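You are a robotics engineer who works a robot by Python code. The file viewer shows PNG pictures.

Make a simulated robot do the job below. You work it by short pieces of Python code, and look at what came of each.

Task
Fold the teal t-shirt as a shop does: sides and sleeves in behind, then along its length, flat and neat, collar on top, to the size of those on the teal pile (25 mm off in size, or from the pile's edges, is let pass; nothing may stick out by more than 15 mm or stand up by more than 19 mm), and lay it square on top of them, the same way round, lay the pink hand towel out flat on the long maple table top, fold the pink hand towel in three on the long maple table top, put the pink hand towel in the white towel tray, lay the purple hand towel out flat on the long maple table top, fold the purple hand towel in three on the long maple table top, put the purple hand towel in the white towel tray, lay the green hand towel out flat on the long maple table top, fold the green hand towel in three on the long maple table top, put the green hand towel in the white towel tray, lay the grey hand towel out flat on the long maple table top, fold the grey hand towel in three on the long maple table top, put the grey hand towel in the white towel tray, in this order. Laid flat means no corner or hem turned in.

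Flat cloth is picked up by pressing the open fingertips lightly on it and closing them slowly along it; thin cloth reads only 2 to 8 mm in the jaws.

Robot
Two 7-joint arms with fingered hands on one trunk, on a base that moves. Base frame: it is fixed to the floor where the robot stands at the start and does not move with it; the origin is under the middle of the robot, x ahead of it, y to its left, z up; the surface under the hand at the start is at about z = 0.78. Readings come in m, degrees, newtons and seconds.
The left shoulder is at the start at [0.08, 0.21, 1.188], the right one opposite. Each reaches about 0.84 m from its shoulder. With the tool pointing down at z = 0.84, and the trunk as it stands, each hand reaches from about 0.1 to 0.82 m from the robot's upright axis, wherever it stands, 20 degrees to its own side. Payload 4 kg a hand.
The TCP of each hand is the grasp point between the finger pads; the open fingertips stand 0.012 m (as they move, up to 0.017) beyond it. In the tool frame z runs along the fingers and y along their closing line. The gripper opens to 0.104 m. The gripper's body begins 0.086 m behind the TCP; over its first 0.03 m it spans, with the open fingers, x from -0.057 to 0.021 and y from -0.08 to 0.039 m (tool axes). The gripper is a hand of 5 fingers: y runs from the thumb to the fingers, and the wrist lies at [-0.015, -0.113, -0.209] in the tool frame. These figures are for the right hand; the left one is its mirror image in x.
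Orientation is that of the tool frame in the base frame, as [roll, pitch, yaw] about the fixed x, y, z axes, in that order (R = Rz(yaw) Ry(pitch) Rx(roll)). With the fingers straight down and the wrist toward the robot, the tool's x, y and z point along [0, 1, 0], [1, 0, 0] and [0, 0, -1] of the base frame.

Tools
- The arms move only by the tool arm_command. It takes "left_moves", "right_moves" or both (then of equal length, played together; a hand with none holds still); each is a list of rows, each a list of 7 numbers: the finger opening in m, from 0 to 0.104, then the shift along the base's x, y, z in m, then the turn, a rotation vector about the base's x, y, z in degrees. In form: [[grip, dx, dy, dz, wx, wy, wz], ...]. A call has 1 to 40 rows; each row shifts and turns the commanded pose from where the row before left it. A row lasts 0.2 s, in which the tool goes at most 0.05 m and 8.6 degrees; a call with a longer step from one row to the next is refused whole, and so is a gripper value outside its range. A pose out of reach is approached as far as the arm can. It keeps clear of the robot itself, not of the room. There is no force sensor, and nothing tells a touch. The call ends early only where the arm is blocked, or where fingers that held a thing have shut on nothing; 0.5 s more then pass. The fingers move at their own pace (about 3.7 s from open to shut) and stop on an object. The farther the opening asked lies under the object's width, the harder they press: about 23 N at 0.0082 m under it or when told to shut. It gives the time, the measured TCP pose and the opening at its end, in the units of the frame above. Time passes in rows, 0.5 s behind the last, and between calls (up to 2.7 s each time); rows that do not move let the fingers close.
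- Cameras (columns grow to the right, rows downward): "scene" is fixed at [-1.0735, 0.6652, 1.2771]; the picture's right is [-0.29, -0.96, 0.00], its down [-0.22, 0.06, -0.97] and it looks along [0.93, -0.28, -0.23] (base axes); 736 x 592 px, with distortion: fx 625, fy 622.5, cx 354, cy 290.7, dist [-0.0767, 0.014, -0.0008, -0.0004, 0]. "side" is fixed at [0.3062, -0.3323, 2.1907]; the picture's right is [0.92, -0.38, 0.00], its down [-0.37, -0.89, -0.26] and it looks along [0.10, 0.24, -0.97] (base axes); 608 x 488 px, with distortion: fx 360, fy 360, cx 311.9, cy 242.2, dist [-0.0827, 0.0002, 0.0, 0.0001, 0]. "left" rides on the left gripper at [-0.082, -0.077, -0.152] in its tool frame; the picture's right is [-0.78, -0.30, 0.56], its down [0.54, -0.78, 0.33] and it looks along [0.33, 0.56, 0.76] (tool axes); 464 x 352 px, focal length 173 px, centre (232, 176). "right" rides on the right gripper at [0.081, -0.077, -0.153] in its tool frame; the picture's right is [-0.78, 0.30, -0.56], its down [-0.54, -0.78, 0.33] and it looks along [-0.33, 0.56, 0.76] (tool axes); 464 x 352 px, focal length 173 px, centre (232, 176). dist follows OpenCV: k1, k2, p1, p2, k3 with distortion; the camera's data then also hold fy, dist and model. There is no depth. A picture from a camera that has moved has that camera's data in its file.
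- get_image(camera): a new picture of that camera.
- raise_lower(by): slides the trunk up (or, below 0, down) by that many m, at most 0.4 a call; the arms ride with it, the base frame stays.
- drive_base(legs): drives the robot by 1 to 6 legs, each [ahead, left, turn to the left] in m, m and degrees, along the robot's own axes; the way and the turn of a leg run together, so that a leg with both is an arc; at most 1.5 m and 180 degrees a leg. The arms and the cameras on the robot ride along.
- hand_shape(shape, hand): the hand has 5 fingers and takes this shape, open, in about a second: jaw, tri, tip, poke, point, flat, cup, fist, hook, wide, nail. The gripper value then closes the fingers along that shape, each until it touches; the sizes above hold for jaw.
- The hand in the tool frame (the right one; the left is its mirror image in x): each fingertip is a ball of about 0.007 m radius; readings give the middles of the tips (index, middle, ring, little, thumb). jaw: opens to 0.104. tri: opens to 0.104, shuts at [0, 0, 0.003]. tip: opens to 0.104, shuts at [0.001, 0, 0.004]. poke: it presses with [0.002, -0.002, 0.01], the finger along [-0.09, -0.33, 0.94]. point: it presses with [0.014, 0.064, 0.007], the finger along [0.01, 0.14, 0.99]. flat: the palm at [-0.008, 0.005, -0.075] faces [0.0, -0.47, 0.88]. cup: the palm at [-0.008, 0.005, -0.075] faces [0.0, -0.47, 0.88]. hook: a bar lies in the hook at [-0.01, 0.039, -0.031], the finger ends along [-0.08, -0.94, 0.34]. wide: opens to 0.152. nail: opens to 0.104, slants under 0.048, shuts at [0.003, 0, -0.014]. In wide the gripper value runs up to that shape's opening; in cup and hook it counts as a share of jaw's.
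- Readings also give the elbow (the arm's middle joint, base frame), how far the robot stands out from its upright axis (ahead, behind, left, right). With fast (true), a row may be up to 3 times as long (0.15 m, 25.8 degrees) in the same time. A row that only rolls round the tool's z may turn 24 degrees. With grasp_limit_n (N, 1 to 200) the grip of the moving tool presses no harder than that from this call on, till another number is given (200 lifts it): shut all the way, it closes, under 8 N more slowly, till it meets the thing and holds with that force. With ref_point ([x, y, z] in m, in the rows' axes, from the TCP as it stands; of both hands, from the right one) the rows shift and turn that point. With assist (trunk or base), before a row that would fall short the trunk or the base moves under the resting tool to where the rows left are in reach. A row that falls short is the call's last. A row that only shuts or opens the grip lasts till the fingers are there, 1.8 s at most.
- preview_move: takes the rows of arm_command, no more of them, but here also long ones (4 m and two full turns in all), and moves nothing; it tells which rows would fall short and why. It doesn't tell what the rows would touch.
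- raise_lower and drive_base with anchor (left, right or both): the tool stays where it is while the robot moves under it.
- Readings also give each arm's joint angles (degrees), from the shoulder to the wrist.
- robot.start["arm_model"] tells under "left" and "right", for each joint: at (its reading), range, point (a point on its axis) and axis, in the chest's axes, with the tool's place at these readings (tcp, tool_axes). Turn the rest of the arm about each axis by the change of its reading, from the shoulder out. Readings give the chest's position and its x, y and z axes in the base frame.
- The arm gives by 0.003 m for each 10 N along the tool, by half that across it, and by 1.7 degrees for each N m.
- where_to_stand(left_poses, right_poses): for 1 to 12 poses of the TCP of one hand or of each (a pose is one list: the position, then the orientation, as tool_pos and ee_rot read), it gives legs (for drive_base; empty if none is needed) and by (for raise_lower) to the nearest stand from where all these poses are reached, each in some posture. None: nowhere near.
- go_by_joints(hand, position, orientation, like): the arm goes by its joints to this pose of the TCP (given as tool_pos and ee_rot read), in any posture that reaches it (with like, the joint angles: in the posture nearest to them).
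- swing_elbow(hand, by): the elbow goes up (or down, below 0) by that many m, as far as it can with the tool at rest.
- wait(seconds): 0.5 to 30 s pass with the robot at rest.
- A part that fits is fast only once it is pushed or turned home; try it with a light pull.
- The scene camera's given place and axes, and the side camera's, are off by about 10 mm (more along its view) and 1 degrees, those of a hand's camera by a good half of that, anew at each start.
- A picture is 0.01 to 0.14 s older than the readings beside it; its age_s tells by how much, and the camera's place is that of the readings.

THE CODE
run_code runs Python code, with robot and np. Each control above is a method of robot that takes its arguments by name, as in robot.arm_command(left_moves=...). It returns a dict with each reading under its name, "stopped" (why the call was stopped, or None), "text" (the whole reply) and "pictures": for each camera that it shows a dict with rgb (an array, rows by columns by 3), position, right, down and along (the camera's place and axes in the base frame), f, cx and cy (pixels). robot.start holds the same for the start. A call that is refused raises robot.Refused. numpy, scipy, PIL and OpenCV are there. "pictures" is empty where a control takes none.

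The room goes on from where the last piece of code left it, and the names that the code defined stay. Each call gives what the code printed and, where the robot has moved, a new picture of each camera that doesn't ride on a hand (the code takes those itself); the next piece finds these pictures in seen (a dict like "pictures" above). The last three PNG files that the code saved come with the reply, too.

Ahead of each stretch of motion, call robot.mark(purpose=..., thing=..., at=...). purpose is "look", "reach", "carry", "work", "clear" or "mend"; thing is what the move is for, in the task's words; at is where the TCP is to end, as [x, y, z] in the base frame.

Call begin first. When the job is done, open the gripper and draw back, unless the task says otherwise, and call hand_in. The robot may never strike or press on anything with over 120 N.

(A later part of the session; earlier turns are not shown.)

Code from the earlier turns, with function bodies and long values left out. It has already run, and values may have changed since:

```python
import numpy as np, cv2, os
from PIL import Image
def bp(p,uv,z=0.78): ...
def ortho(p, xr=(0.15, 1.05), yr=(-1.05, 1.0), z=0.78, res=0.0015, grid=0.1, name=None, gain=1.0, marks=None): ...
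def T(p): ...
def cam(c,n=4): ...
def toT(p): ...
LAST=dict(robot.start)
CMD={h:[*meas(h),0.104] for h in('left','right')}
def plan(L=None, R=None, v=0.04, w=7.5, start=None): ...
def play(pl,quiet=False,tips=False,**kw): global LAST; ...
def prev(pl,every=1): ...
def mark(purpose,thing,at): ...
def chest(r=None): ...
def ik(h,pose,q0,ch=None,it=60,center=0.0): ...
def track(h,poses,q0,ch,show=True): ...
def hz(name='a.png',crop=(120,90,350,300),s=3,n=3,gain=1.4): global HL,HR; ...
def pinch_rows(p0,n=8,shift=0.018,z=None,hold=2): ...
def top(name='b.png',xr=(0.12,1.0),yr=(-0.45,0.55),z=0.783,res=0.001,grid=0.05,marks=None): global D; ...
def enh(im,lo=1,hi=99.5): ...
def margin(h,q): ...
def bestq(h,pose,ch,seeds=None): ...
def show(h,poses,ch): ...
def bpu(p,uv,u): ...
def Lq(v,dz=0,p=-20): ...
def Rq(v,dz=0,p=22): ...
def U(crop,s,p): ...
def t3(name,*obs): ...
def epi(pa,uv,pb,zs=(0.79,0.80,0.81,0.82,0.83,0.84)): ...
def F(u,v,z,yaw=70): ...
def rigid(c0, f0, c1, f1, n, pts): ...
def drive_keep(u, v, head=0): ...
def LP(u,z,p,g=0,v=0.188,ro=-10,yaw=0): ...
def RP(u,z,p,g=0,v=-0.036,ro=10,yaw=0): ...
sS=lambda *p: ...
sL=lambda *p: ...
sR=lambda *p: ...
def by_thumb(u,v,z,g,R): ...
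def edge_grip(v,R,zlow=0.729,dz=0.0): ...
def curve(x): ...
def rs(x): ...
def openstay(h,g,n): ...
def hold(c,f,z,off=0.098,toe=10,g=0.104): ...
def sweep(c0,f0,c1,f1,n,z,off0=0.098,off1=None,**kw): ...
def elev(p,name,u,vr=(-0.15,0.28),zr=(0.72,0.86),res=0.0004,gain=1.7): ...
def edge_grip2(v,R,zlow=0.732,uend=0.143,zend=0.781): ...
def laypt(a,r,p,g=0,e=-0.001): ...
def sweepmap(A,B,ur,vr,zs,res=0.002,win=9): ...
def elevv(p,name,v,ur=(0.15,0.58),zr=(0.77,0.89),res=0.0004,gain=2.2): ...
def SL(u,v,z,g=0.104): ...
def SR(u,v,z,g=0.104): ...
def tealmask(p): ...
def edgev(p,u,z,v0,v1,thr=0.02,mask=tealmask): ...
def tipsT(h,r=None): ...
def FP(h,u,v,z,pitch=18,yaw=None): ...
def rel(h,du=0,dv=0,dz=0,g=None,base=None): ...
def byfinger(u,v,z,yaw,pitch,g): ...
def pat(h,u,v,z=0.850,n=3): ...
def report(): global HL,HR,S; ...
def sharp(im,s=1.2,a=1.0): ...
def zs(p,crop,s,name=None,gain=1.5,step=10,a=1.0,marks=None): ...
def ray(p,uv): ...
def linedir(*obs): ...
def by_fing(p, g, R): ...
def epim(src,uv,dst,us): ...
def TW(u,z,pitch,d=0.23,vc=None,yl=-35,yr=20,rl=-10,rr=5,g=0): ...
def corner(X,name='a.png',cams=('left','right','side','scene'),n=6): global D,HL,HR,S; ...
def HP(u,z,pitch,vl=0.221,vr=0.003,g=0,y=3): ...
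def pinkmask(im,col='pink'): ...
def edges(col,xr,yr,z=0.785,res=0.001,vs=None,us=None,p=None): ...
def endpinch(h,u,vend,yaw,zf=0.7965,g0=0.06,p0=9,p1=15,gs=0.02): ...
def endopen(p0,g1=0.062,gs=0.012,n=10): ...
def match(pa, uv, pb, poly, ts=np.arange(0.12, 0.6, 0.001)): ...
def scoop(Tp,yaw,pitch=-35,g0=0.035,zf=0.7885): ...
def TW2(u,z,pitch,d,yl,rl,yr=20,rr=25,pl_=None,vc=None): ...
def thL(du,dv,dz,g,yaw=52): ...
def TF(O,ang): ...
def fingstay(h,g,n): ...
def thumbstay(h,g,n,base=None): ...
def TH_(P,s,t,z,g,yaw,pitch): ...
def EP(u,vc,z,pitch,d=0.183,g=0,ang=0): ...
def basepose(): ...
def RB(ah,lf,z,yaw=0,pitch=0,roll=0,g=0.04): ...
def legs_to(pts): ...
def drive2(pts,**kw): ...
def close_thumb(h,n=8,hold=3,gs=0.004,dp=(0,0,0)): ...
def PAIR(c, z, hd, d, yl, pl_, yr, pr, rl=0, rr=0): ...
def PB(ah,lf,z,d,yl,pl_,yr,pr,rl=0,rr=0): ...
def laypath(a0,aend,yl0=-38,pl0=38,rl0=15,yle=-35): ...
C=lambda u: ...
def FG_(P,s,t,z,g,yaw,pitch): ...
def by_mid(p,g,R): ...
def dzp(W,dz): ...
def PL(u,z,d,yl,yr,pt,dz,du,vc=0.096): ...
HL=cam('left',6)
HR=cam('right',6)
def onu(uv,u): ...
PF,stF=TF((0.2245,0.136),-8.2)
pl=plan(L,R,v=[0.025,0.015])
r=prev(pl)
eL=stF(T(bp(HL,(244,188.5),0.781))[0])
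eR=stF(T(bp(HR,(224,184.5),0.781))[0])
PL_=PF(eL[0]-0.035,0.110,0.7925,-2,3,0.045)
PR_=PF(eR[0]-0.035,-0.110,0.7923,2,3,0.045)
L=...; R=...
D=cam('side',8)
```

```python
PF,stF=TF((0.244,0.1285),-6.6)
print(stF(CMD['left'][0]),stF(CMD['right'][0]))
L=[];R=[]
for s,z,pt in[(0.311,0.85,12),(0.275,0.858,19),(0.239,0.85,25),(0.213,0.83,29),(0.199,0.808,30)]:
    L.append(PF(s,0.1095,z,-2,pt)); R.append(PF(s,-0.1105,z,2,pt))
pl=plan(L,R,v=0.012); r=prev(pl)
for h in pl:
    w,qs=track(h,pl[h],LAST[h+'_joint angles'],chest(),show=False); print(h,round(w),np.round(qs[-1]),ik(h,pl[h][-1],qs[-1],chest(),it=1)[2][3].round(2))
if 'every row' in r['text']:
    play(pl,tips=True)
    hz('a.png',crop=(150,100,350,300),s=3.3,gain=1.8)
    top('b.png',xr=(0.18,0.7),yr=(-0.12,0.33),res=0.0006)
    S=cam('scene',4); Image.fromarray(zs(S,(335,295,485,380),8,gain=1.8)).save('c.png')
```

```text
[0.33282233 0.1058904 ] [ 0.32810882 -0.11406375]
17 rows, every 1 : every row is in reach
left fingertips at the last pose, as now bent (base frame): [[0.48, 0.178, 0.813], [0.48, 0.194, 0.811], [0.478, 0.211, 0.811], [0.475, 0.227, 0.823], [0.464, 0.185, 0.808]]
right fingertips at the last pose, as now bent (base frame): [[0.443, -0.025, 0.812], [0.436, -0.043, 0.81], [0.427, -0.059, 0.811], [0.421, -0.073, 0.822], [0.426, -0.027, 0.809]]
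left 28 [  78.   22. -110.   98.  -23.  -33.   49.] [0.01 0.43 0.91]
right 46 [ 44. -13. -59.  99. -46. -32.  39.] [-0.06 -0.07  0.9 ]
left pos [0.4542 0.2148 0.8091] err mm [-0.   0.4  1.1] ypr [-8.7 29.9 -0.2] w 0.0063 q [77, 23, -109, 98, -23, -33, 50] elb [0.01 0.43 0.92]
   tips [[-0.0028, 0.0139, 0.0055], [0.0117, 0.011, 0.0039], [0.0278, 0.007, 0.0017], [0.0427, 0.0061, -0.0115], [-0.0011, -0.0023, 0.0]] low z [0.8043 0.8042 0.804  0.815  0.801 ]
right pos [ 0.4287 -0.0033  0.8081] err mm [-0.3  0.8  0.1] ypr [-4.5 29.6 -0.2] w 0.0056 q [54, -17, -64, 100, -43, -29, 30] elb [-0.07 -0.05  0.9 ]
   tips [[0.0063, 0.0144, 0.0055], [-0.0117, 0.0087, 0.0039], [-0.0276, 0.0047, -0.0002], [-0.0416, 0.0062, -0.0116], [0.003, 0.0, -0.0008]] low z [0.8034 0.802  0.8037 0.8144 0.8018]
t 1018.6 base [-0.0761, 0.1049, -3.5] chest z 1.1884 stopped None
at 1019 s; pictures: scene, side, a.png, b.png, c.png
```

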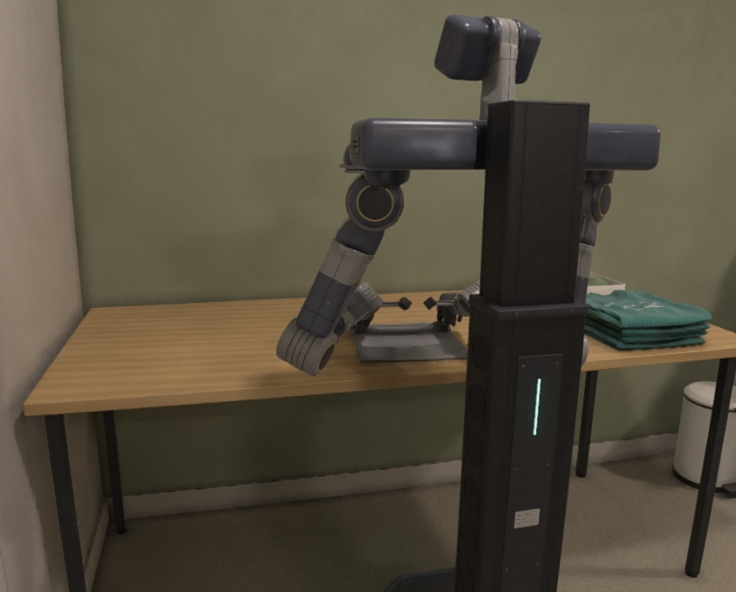

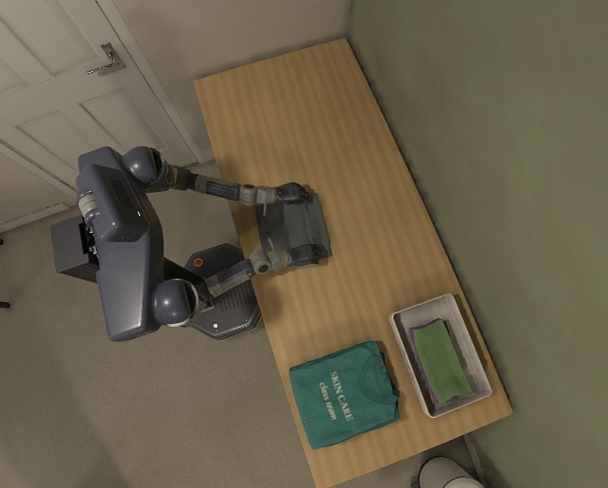

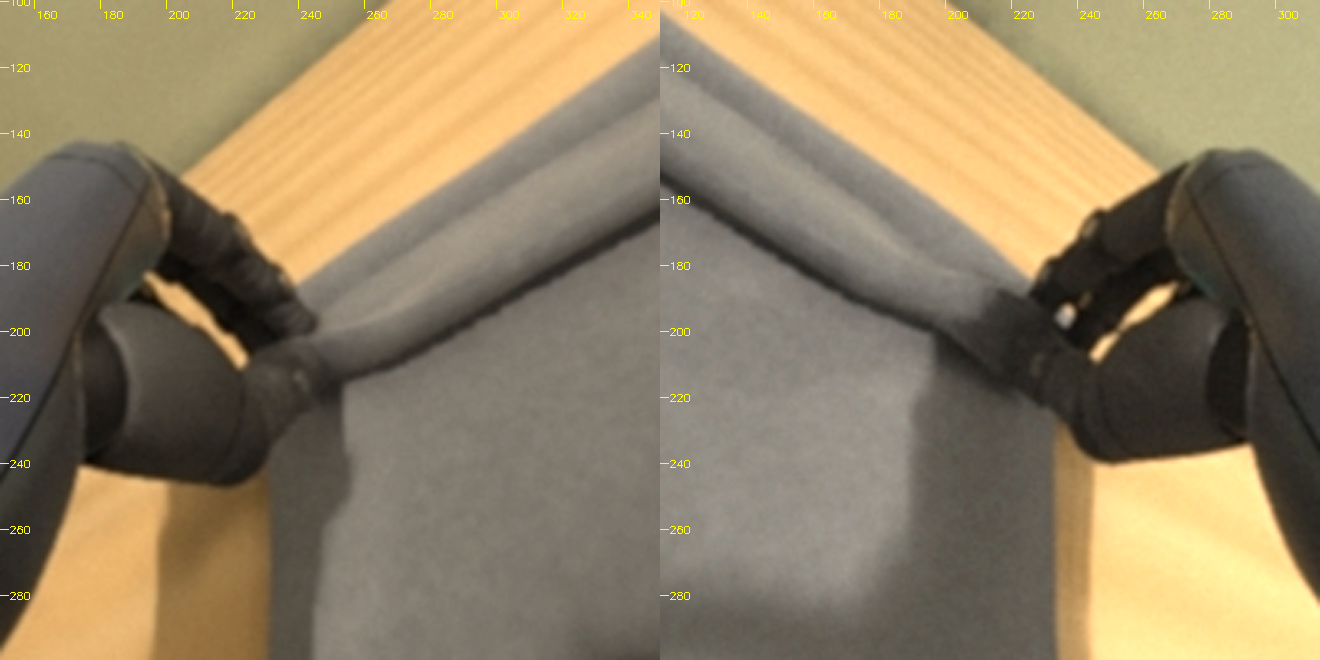

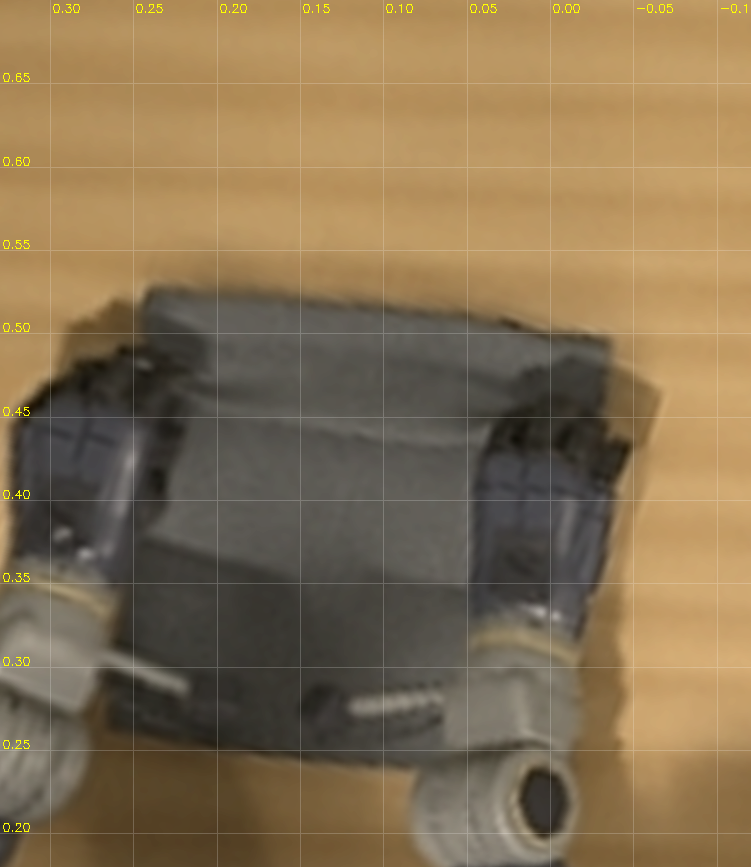

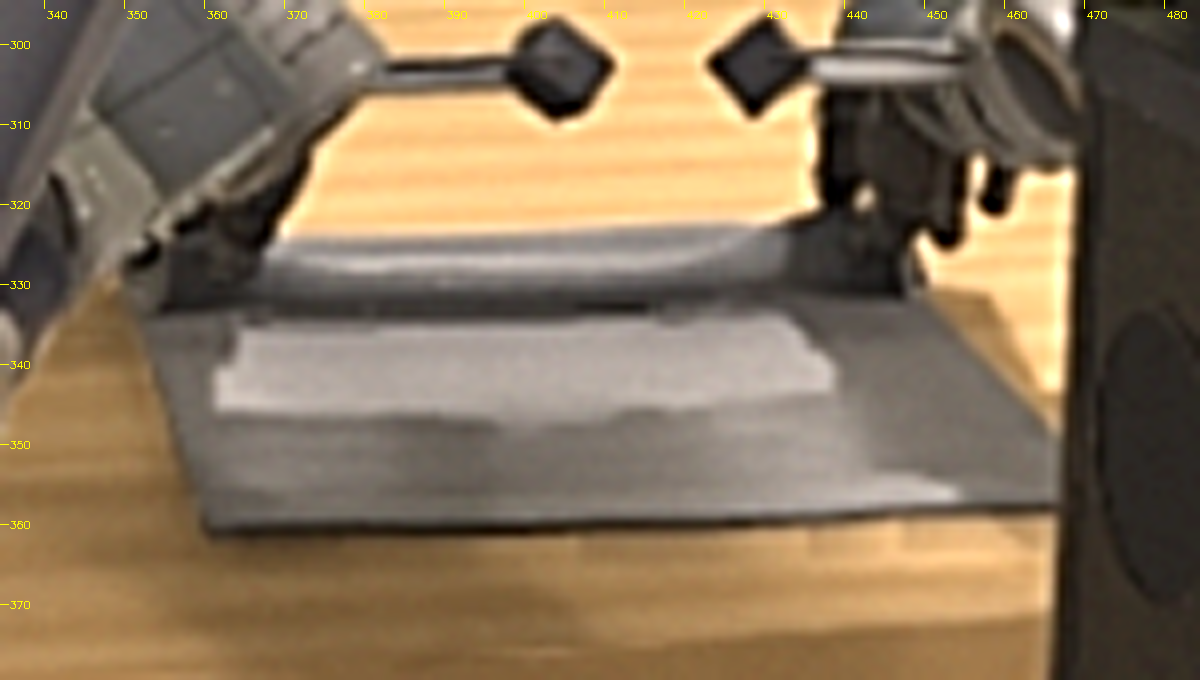

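```python
L=thumbstay('left',0.03,5);R=thumbstay('right',0.03,5)
L+=[FG_(PF,0.245,0.107,0.836,0.05,-2,14),FG_(PF,0.258,0.107,0.828,0.06,-2,-12)]
R+=[FG_(PF,0.245,-0.107,0.836,0.05,2,14),FG_(PF,0.257,-0.107,0.828,0.06,2,-12)]
pl=plan(L,R,v=[0.01]*5+[0.008,0.01]); r=prev(pl)
if 'every row' in r['text']:
    play(pl,tips=True)
    hz('a.png',crop=(170,110,370,310),s=4,gain=2.0)
    top('b.png',xr=(0.18,0.7),yr=(-0.12,0.33),res=0.0006)
    S=cam('scene',4); Image.fromarray(zs(S,(335,295,485,380),8,gain=1.8)).save('c.png')
```

```text
12 rows, every 1 : every row is in reach
left fingertips at the last pose, as now bent (base frame): [[0.501, 0.173, 0.833], [0.502, 0.189, 0.835], [0.501, 0.206, 0.839], [0.507, 0.22, 0.851], [0.488, 0.179, 0.841]]
right fingertips at the last pose, as now bent (base frame): [[0.464, -0.028, 0.832], [0.456, -0.046, 0.834], [0.449, -0.061, 0.839], [0.452, -0.076, 0.851], [0.45, -0.03, 0.841]]
left pos [0.4775 0.2105 0.8406] err mm [-0.2  0.   1. ] ypr [ -8.8 -12.2  -0.2] w 0.0605 q [30, 55, -72, 80, 39, -78, 34] elb [0.2  0.44 1.01]
   tips [[-0.0061, 0.0374, 0.0043], [0.0108, 0.0371, 0.0043], [0.0268, 0.0376, -0.0002], [0.0432, 0.0392, -0.0125], [0.0002, -0.0373, 0.003]] low z [0.8215 0.8215 0.8258 0.8374 0.8385]
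right pos [ 0.4509 -0.0043  0.8396] err mm [-0.9  0.2 -0. ] ypr [ -4.7 -12.1  -0.2] w 0.0595 q [23, 42, -58, 87, 19, -90, 42] elb [ 0.17 -0.2   0.96]
   tips [[0.0057, 0.0372, 0.004], [-0.0113, 0.0367, 0.0041], [-0.0275, 0.0369, -0.0004], [-0.0431, 0.0406, -0.0122], [-0.0005, -0.0382, 0.0027]] low z [0.8209 0.8209 0.8254 0.8362 0.838 ]
t 1021.7 base [-0.0761, 0.1049, -3.5] chest z 1.1887 stopped None
at 1022 s; pictures: scene, side, a.png, b.png, c.png
```

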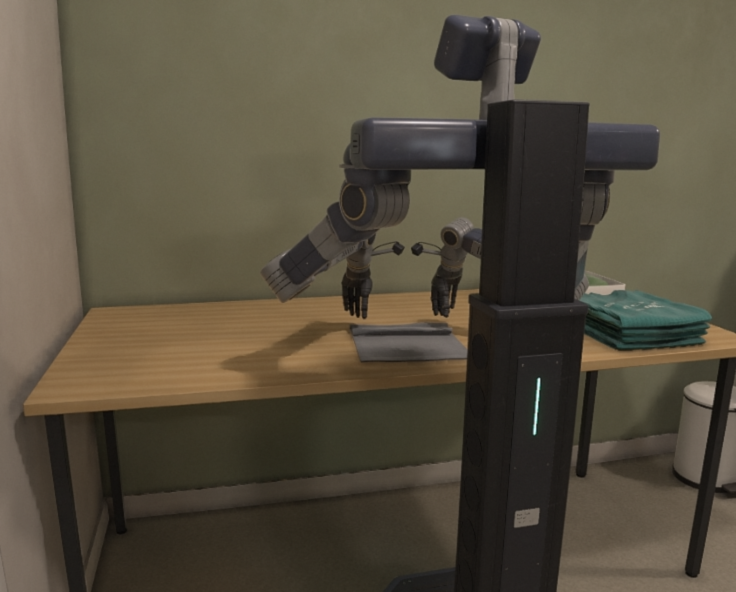

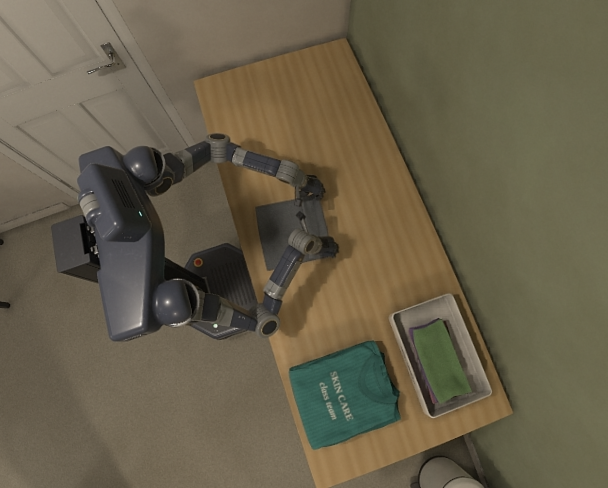

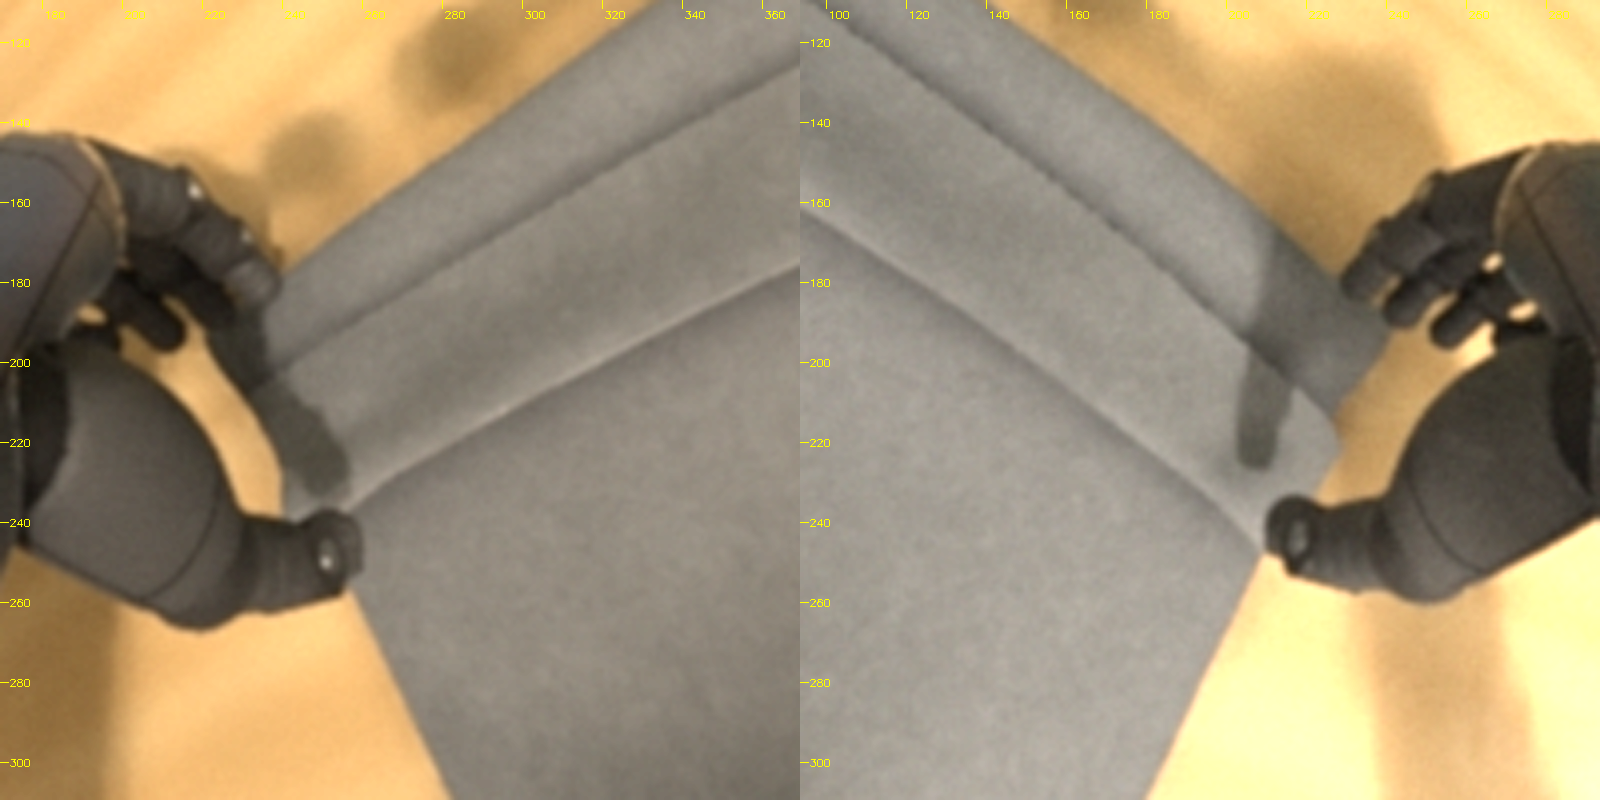

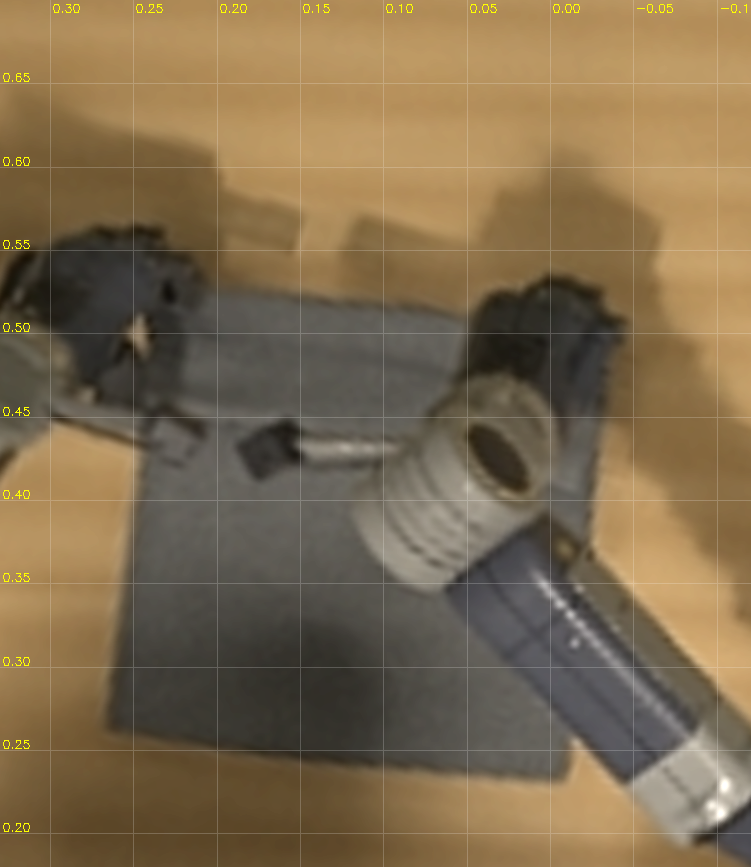

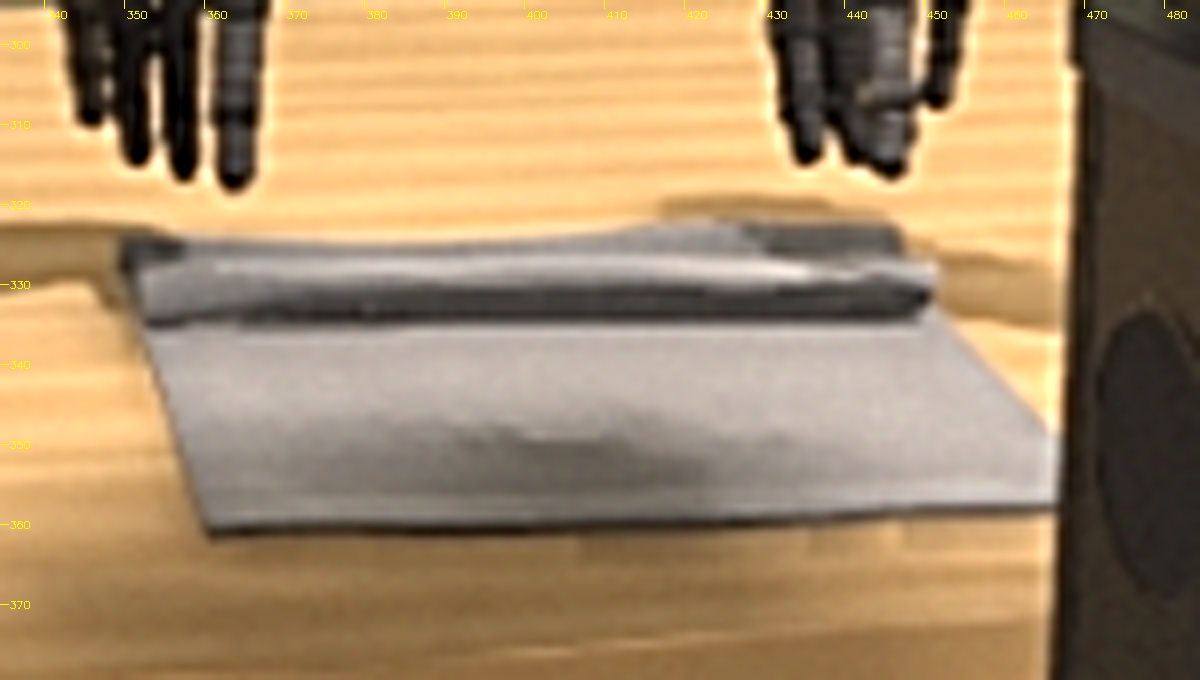

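```python
for p,pts in[(HL,[(233,206),(250,195),(265,186),(245,173),(260,234)]),(HR,[(227,213),(212,202),(198,190),(225,174),(203,241)])]:
    for uv in pts: print(uv,[stF(T(bp(p,uv,z))[0]).round(3).tolist() for z in(0.785,0.795)])
for uv in[(310,159),(345,138)]:
    X,e=match(HL,uv,HR,[(95,111),(120,127),(150,149),(175,170),(200,191)],ts=np.arange(0.15,0.35,0.0005)); print(stF(X).round(3),X[2].round(3),e)
for uv in[(320,201),(355,183)]:
    X,e=match(HL,uv,HR,[(95,163),(120,178),(150,199),(175,218),(200,239)],ts=np.arange(0.12,0.35,0.0005)); print('fold',stF(X).round(3),X[2].round(3),e)
```

```text
(233, 206) [[0.243, 0.137], [0.241, 0.133]]
(250, 195) [[0.243, 0.107], [0.24, 0.104]]
(265, 186) [[0.242, 0.083], [0.24, 0.081]]
(245, 173) [[0.274, 0.098], [0.27, 0.095]]
(260, 234) [[0.193, 0.121], [0.193, 0.117]]
(227, 213) [[0.225, -0.133], [0.223, -0.128]]
(212, 202) [[0.227, -0.105], [0.224, -0.102]]
(198, 190) [[0.23, -0.08], [0.227, -0.077]]
(225, 174) [[0.272, -0.102], [0.268, -0.098]]
(203, 241) [[0.178, -0.12], [0.177, -0.116]]
[0.228 0.023] 0.829 0.05
[ 0.225 -0.008] 0.837 0.23
fold [0.195 0.039] 0.746 1.63
fold [0.19  0.006] 0.822 0.06
at 1022 s; pictures: none, as the robot has not moved
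```

```python
seq=[(0.0125,0.8012),(0.0,0.7985),(-0.02,0.7975),(-0.04,0.7985),(-0.06,0.803),(-0.085,0.810),(-0.105,0.822)]
L=[FG_(PF,0.2425+ds,0.106,z,0.06,-2,-13) for ds,z in seq];R=[FG_(PF,0.227+ds,-0.104,z,0.06,2,-13) for ds,z in seq]
pl=plan(L,R,v=[0.009,0.005,0.006,0.006,0.007,0.009,0.012]); r=prev(pl)
if 'every row' in r['text']:
    play(pl)
    hz('a.png',crop=(170,70,390,290),s=3.6,gain=2.0)
    top('b.png',xr=(0.18,0.6),yr=(-0.12,0.33),res=0.0006)
    S=cam('scene',4); Image.fromarray(zs(S,(335,295,485,380),8,gain=1.8)).save('c.png')
```

```text
23 rows, every 1 : every row is in reach
left fingertips at the last pose, as now bent (base frame): [[0.405, 0.187, 0.823], [0.408, 0.204, 0.823], [0.413, 0.219, 0.827], [0.42, 0.234, 0.838], [0.336, 0.208, 0.841]]
right fingertips at the last pose, as now bent (base frame): [[0.353, -0.005, 0.823], [0.351, -0.022, 0.823], [0.349, -0.039, 0.827], [0.353, -0.053, 0.838], [0.28, 0.0, 0.841]]
left pos [0.3579 0.2245 0.8359] err mm [-0.1  1.3  1.7] ypr [ -8.8 -13.1  -0.2] w 0.0605 q [48, 44, -85, 107, 31, -87, 40] elb [0.12 0.48 0.97]
right pos [0.3181 0.0141 0.8353] err mm [-0.1  0.1  1.1] ypr [ -4.6 -13.1  -0. ] w 0.0598 q [34, 24, -71, 112, 6, -102, 46] elb [ 0.08 -0.19  0.91]
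t 1026.8 base [-0.0762, 0.1049, -3.5] chest z 1.188 stopped None
at 1027 s; pictures: scene, side, a.png, b.png, c.png
```

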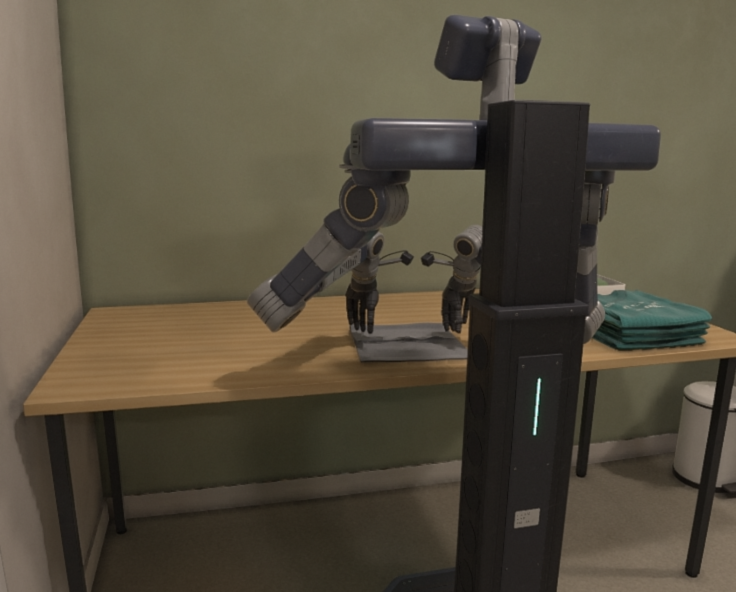

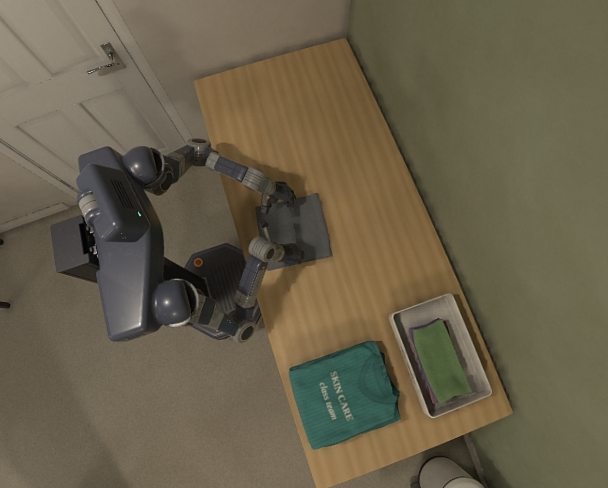

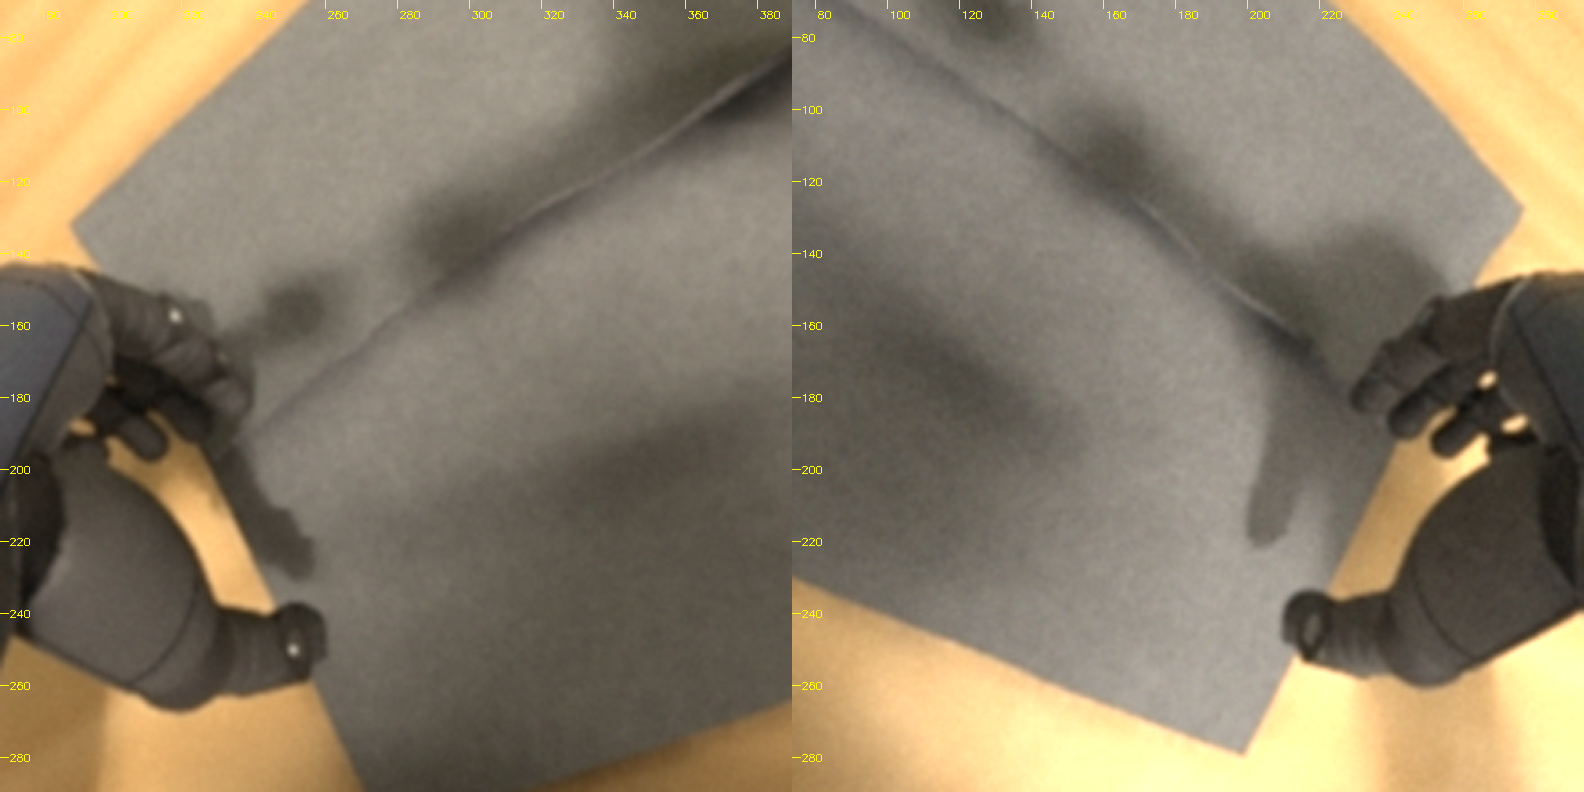

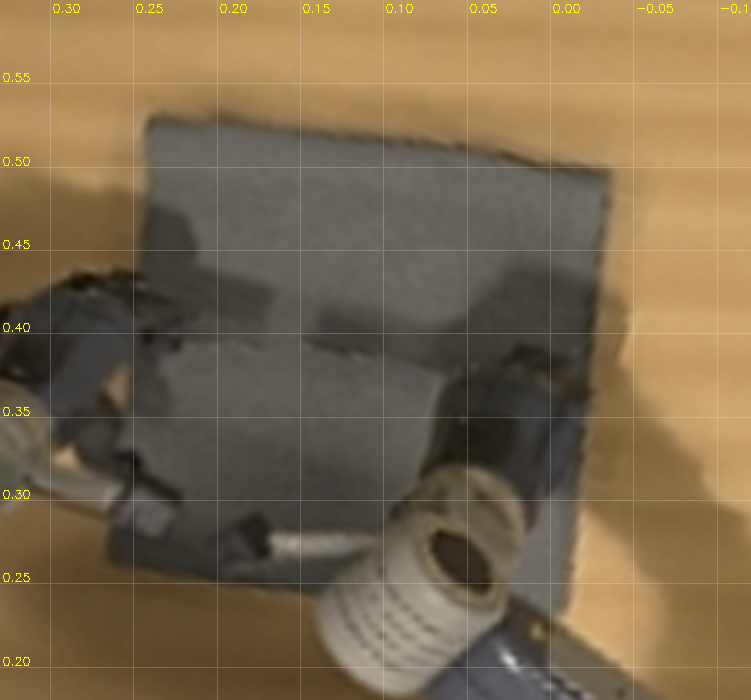

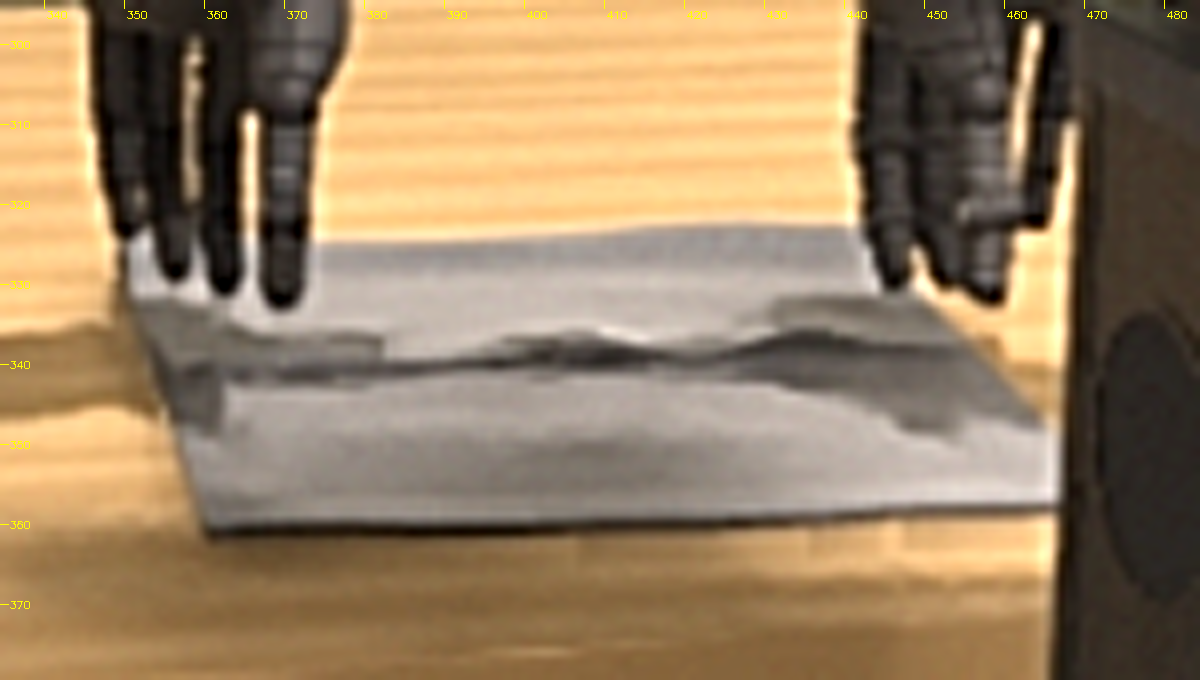

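```python
for p,pts,z in[(HL,[(229,198),(250,180),(290,149),(330,123)],0.786),(HR,[(236,190),(215,168),(190,147),(150,116)],0.786),(HL,[(320,290),(350,279),(388,265)],0.781),(HR,[(199,279.5),(170,267),(120,248),(80,232)],0.781),(HL,[(189,132),(220,103),(250,74)],0.79),(HR,[(277,127.5),(255,101),(232,75)],0.79)]:
    print([stF(T(bp(p,uv,z))[0]).round(3).tolist() for uv in pts])
```

```text
[[0.134, 0.135], [0.138, 0.095], [0.141, 0.031], [0.139, -0.019]]
[[0.125, -0.123], [0.133, -0.079], [0.136, -0.036], [0.138, 0.023]]
[[-0.005, 0.091], [-0.005, 0.059], [-0.005, 0.023]]
[[0.002, -0.137], [0.001, -0.096], [-0.002, -0.038], [-0.003, 0.002]]
[[0.27, 0.145], [0.27, 0.074], [0.271, 0.014]]
[[0.264, -0.136], [0.272, -0.078], [0.277, -0.024]]
at 1027 s; pictures: none, as the robot has not moved
```

```python
seq=[(0.152,0.096,0.803),(0.152,0.097,0.7948),(0.152,0.106,0.7948),(0.148,0.108,0.812)]
L=[FG_(PF,s,0.096+(t-0.096)*0.5,z,0.06,-2,-12) for s,t,z in seq];R=[FG_(PF,s-0.004,-t,z,0.06,2,-12) for s,t,z in seq]
L+=[PF(0.06,0.112,0.83,-2,-3,0.045),PF(0.033,0.112,0.807,-2,2.5,0.045)]
R+=[PF(0.06,-0.110,0.83,2,-3,0.045),PF(0.038,-0.110,0.807,2,2.5,0.045)]
pl=plan(L,R,v=[0.009,0.005,0.004,0.009,0.02,0.012]); r=prev(pl)
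if 'every row' in r['text']:
    play(pl,tips=True)
    hz('a.png',crop=(170,70,390,290),s=3.6,gain=2.0)
    S=cam('scene',4); Image.fromarray(zs(S,(335,295,485,380),8,gain=1.8)).save('c.png')
    for h in('left','right'): print(stF(tipsT(h)).round(4).tolist())
```

```text
17 rows, every 1 : every row is in reach
left fingertips at the last pose, as now bent (base frame): [[0.339, 0.204, 0.806], [0.343, 0.22, 0.806], [0.347, 0.236, 0.81], [0.351, 0.251, 0.822], [0.268, 0.225, 0.803]]
right fingertips at the last pose, as now bent (base frame): [[0.307, -0.002, 0.805], [0.304, -0.018, 0.805], [0.302, -0.035, 0.809], [0.302, -0.049, 0.821], [0.232, 0.003, 0.803]]
left pos [0.2891 0.2365 0.8086] err mm [-0.5  0.6  1.6] ypr [-8.7  2.6 -0. ] w 0.0451 q [86, 41, -128, 124, 2, -67, 50] elb [-0.    0.51  0.97]
   tips [[-0.0061, 0.0287, 0.0035], [0.0101, 0.0307, 0.0042], [0.0274, 0.0303, 0.0006], [0.0431, 0.0319, -0.011], [0.0003, -0.0309, 0.0033]] low z [0.7994 0.7988 0.8024 0.814  0.7969]
right pos [0.2689 0.0144 0.8074] err mm [-0.2 -0.5  0.4] ypr [-4.8  2.4 -0.2] w 0.0455 q [74, 25, -130, 122, -17, -88, 64] elb [ 0.02 -0.25  0.92]
   tips [[0.0065, 0.0301, 0.0038], [-0.0118, 0.0286, 0.0037], [-0.0281, 0.0309, -0.0006], [-0.0422, 0.0323, -0.0119], [0.0002, -0.0305, 0.0031]] low z [0.7978 0.7979 0.8024 0.8138 0.796 ]
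t 1030.8 base [-0.0762, 0.1049, -3.5] chest z 1.1881 stopped None
[[0.061, 0.1054], [0.0636, 0.1215], [0.0637, 0.1388], [0.0653, 0.1544], [0.0017, 0.1139]]
[[0.0679, -0.103], [0.067, -0.1214], [0.0696, -0.1376], [0.071, -0.1516], [0.0075, -0.1112]]
at 1031 s; pictures: scene, side, a.png, c.png
```

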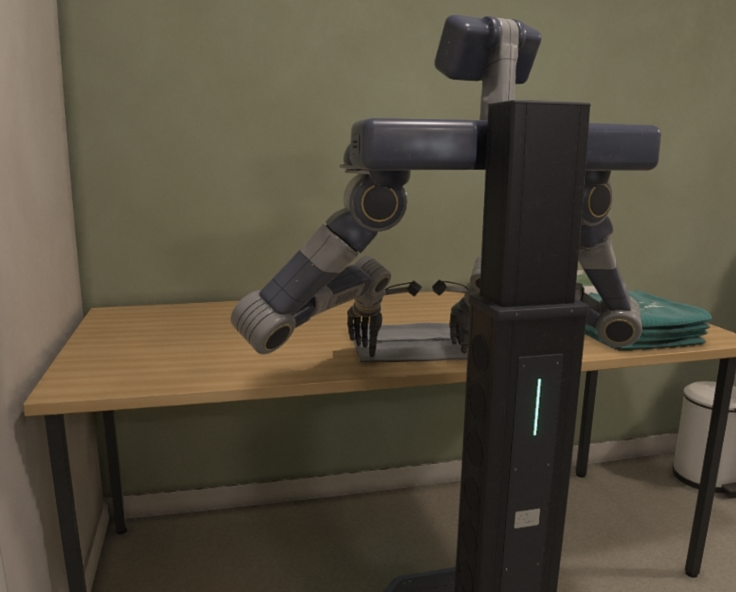

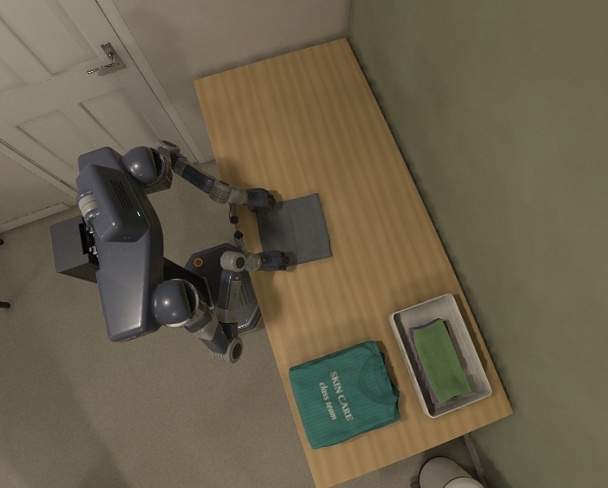

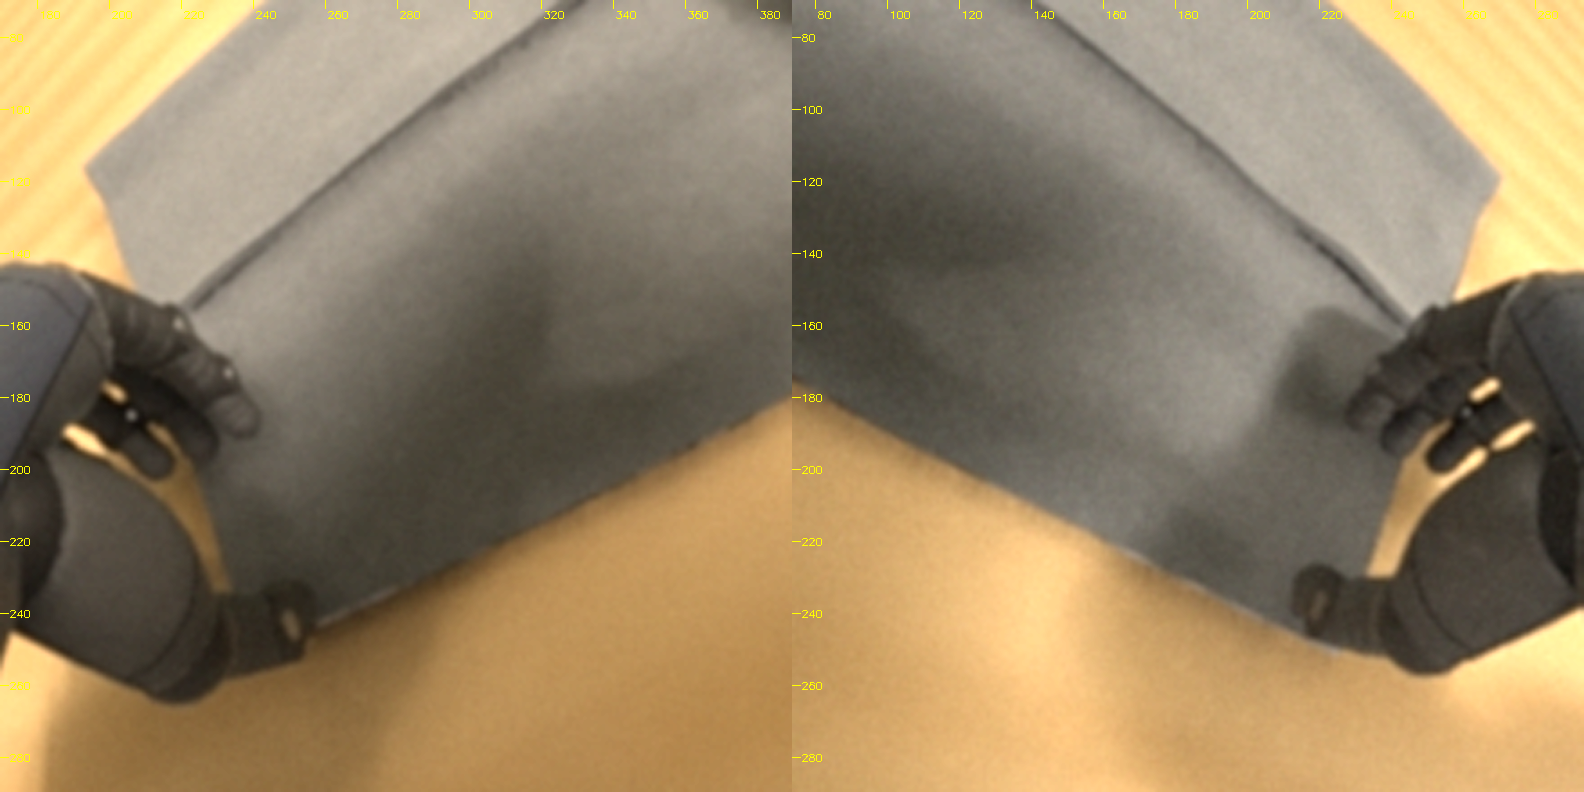

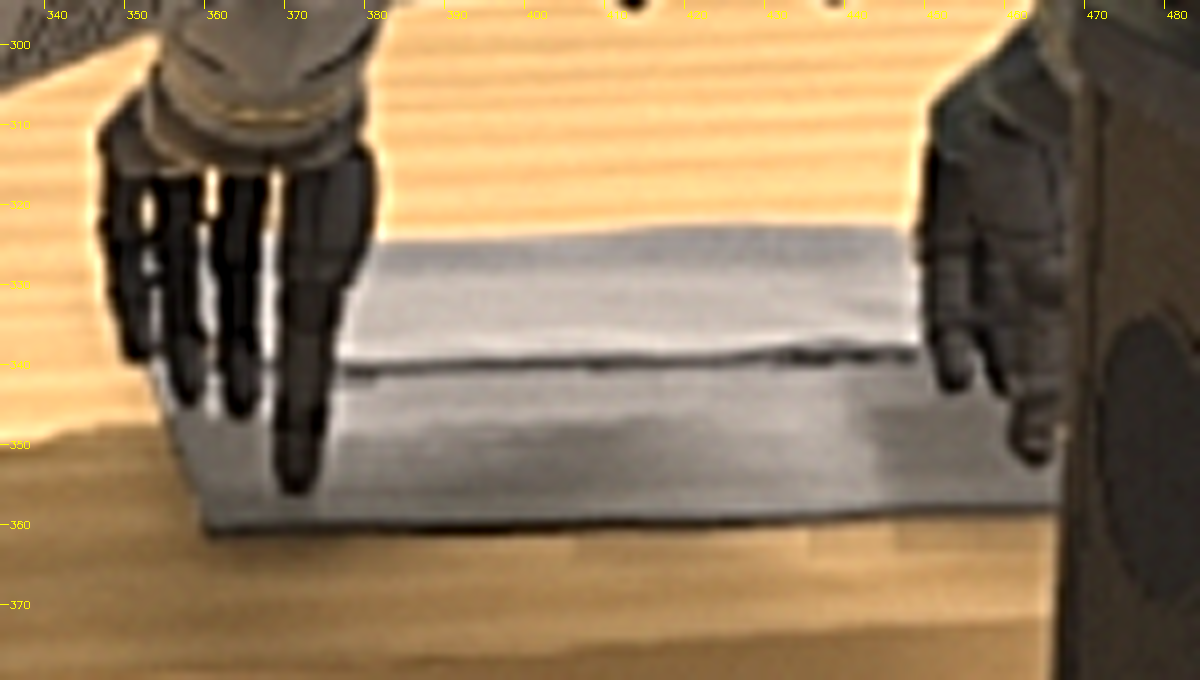

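```python
eL=stF(T(bp(HL,(258,244),0.781))[0]); eR=stF(T(bp(HR,(213,246),0.781))[0]); print(eL,eR)
mark('work','grey hand towel',PF(0.22,0.112,0.814)[0])
PL_=PF(eL[0]+0.037,0.112,0.7923,-2,2.5,0.045); PR_=PF(eR[0]+0.037,-0.110,0.7922,2,2.5,0.045)
L=[PL_]+pinch_rows(PL_,n=9,shift=0.010,hold=3); R=[PR_]+pinch_rows(PR_,n=9,shift=0.010,hold=3)
play(plan(L,R,v=0.008),tips=True)
hz('a.png',crop=(180,150,320,290),s=4.5,gain=2.2)
top('b.png',xr=(0.18,0.6),yr=(-0.12,0.33),res=0.0005)
```

```text
[-0.00056694  0.11751234] [-0.0004062  -0.11935922]
left pos [0.3025 0.2344 0.7951] err mm [-0.4  0.3  2.8] ypr [-8.7  2.6 -0. ] w 0.0105 q [84, 40, -126, 120, 2, -65, 49] elb [0.01 0.51 0.96]
   tips [[-0.006, 0.0133, 0.0028], [0.0109, 0.0127, 0.0036], [0.0269, 0.0065, -0.0004], [0.0432, 0.009, -0.0123], [-0.0022, -0.0038, -0.0013]] low z [0.7859 0.7851 0.7888 0.8008 0.7892]
right pos [0.2772 0.014  0.7944] err mm [-0.5 -0.2  2.2] ypr [-4.7  2.6  0. ] w 0.0112 q [74, 26, -130, 119, -16, -84, 65] elb [ 0.02 -0.25  0.92]
   tips [[0.005, 0.0141, 0.0041], [-0.0112, 0.0137, 0.0037], [-0.0283, 0.0068, 0.0014], [-0.0419, 0.0103, -0.0116], [0.0025, -0.0028, -0.0012]] low z [0.7839 0.7843 0.7863 0.7995 0.7885]
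t 1034.1 base [-0.0762, 0.1049, -3.5] chest z 1.1881 stopped None
at 1034 s; pictures: scene, side, a.png, b.png
```

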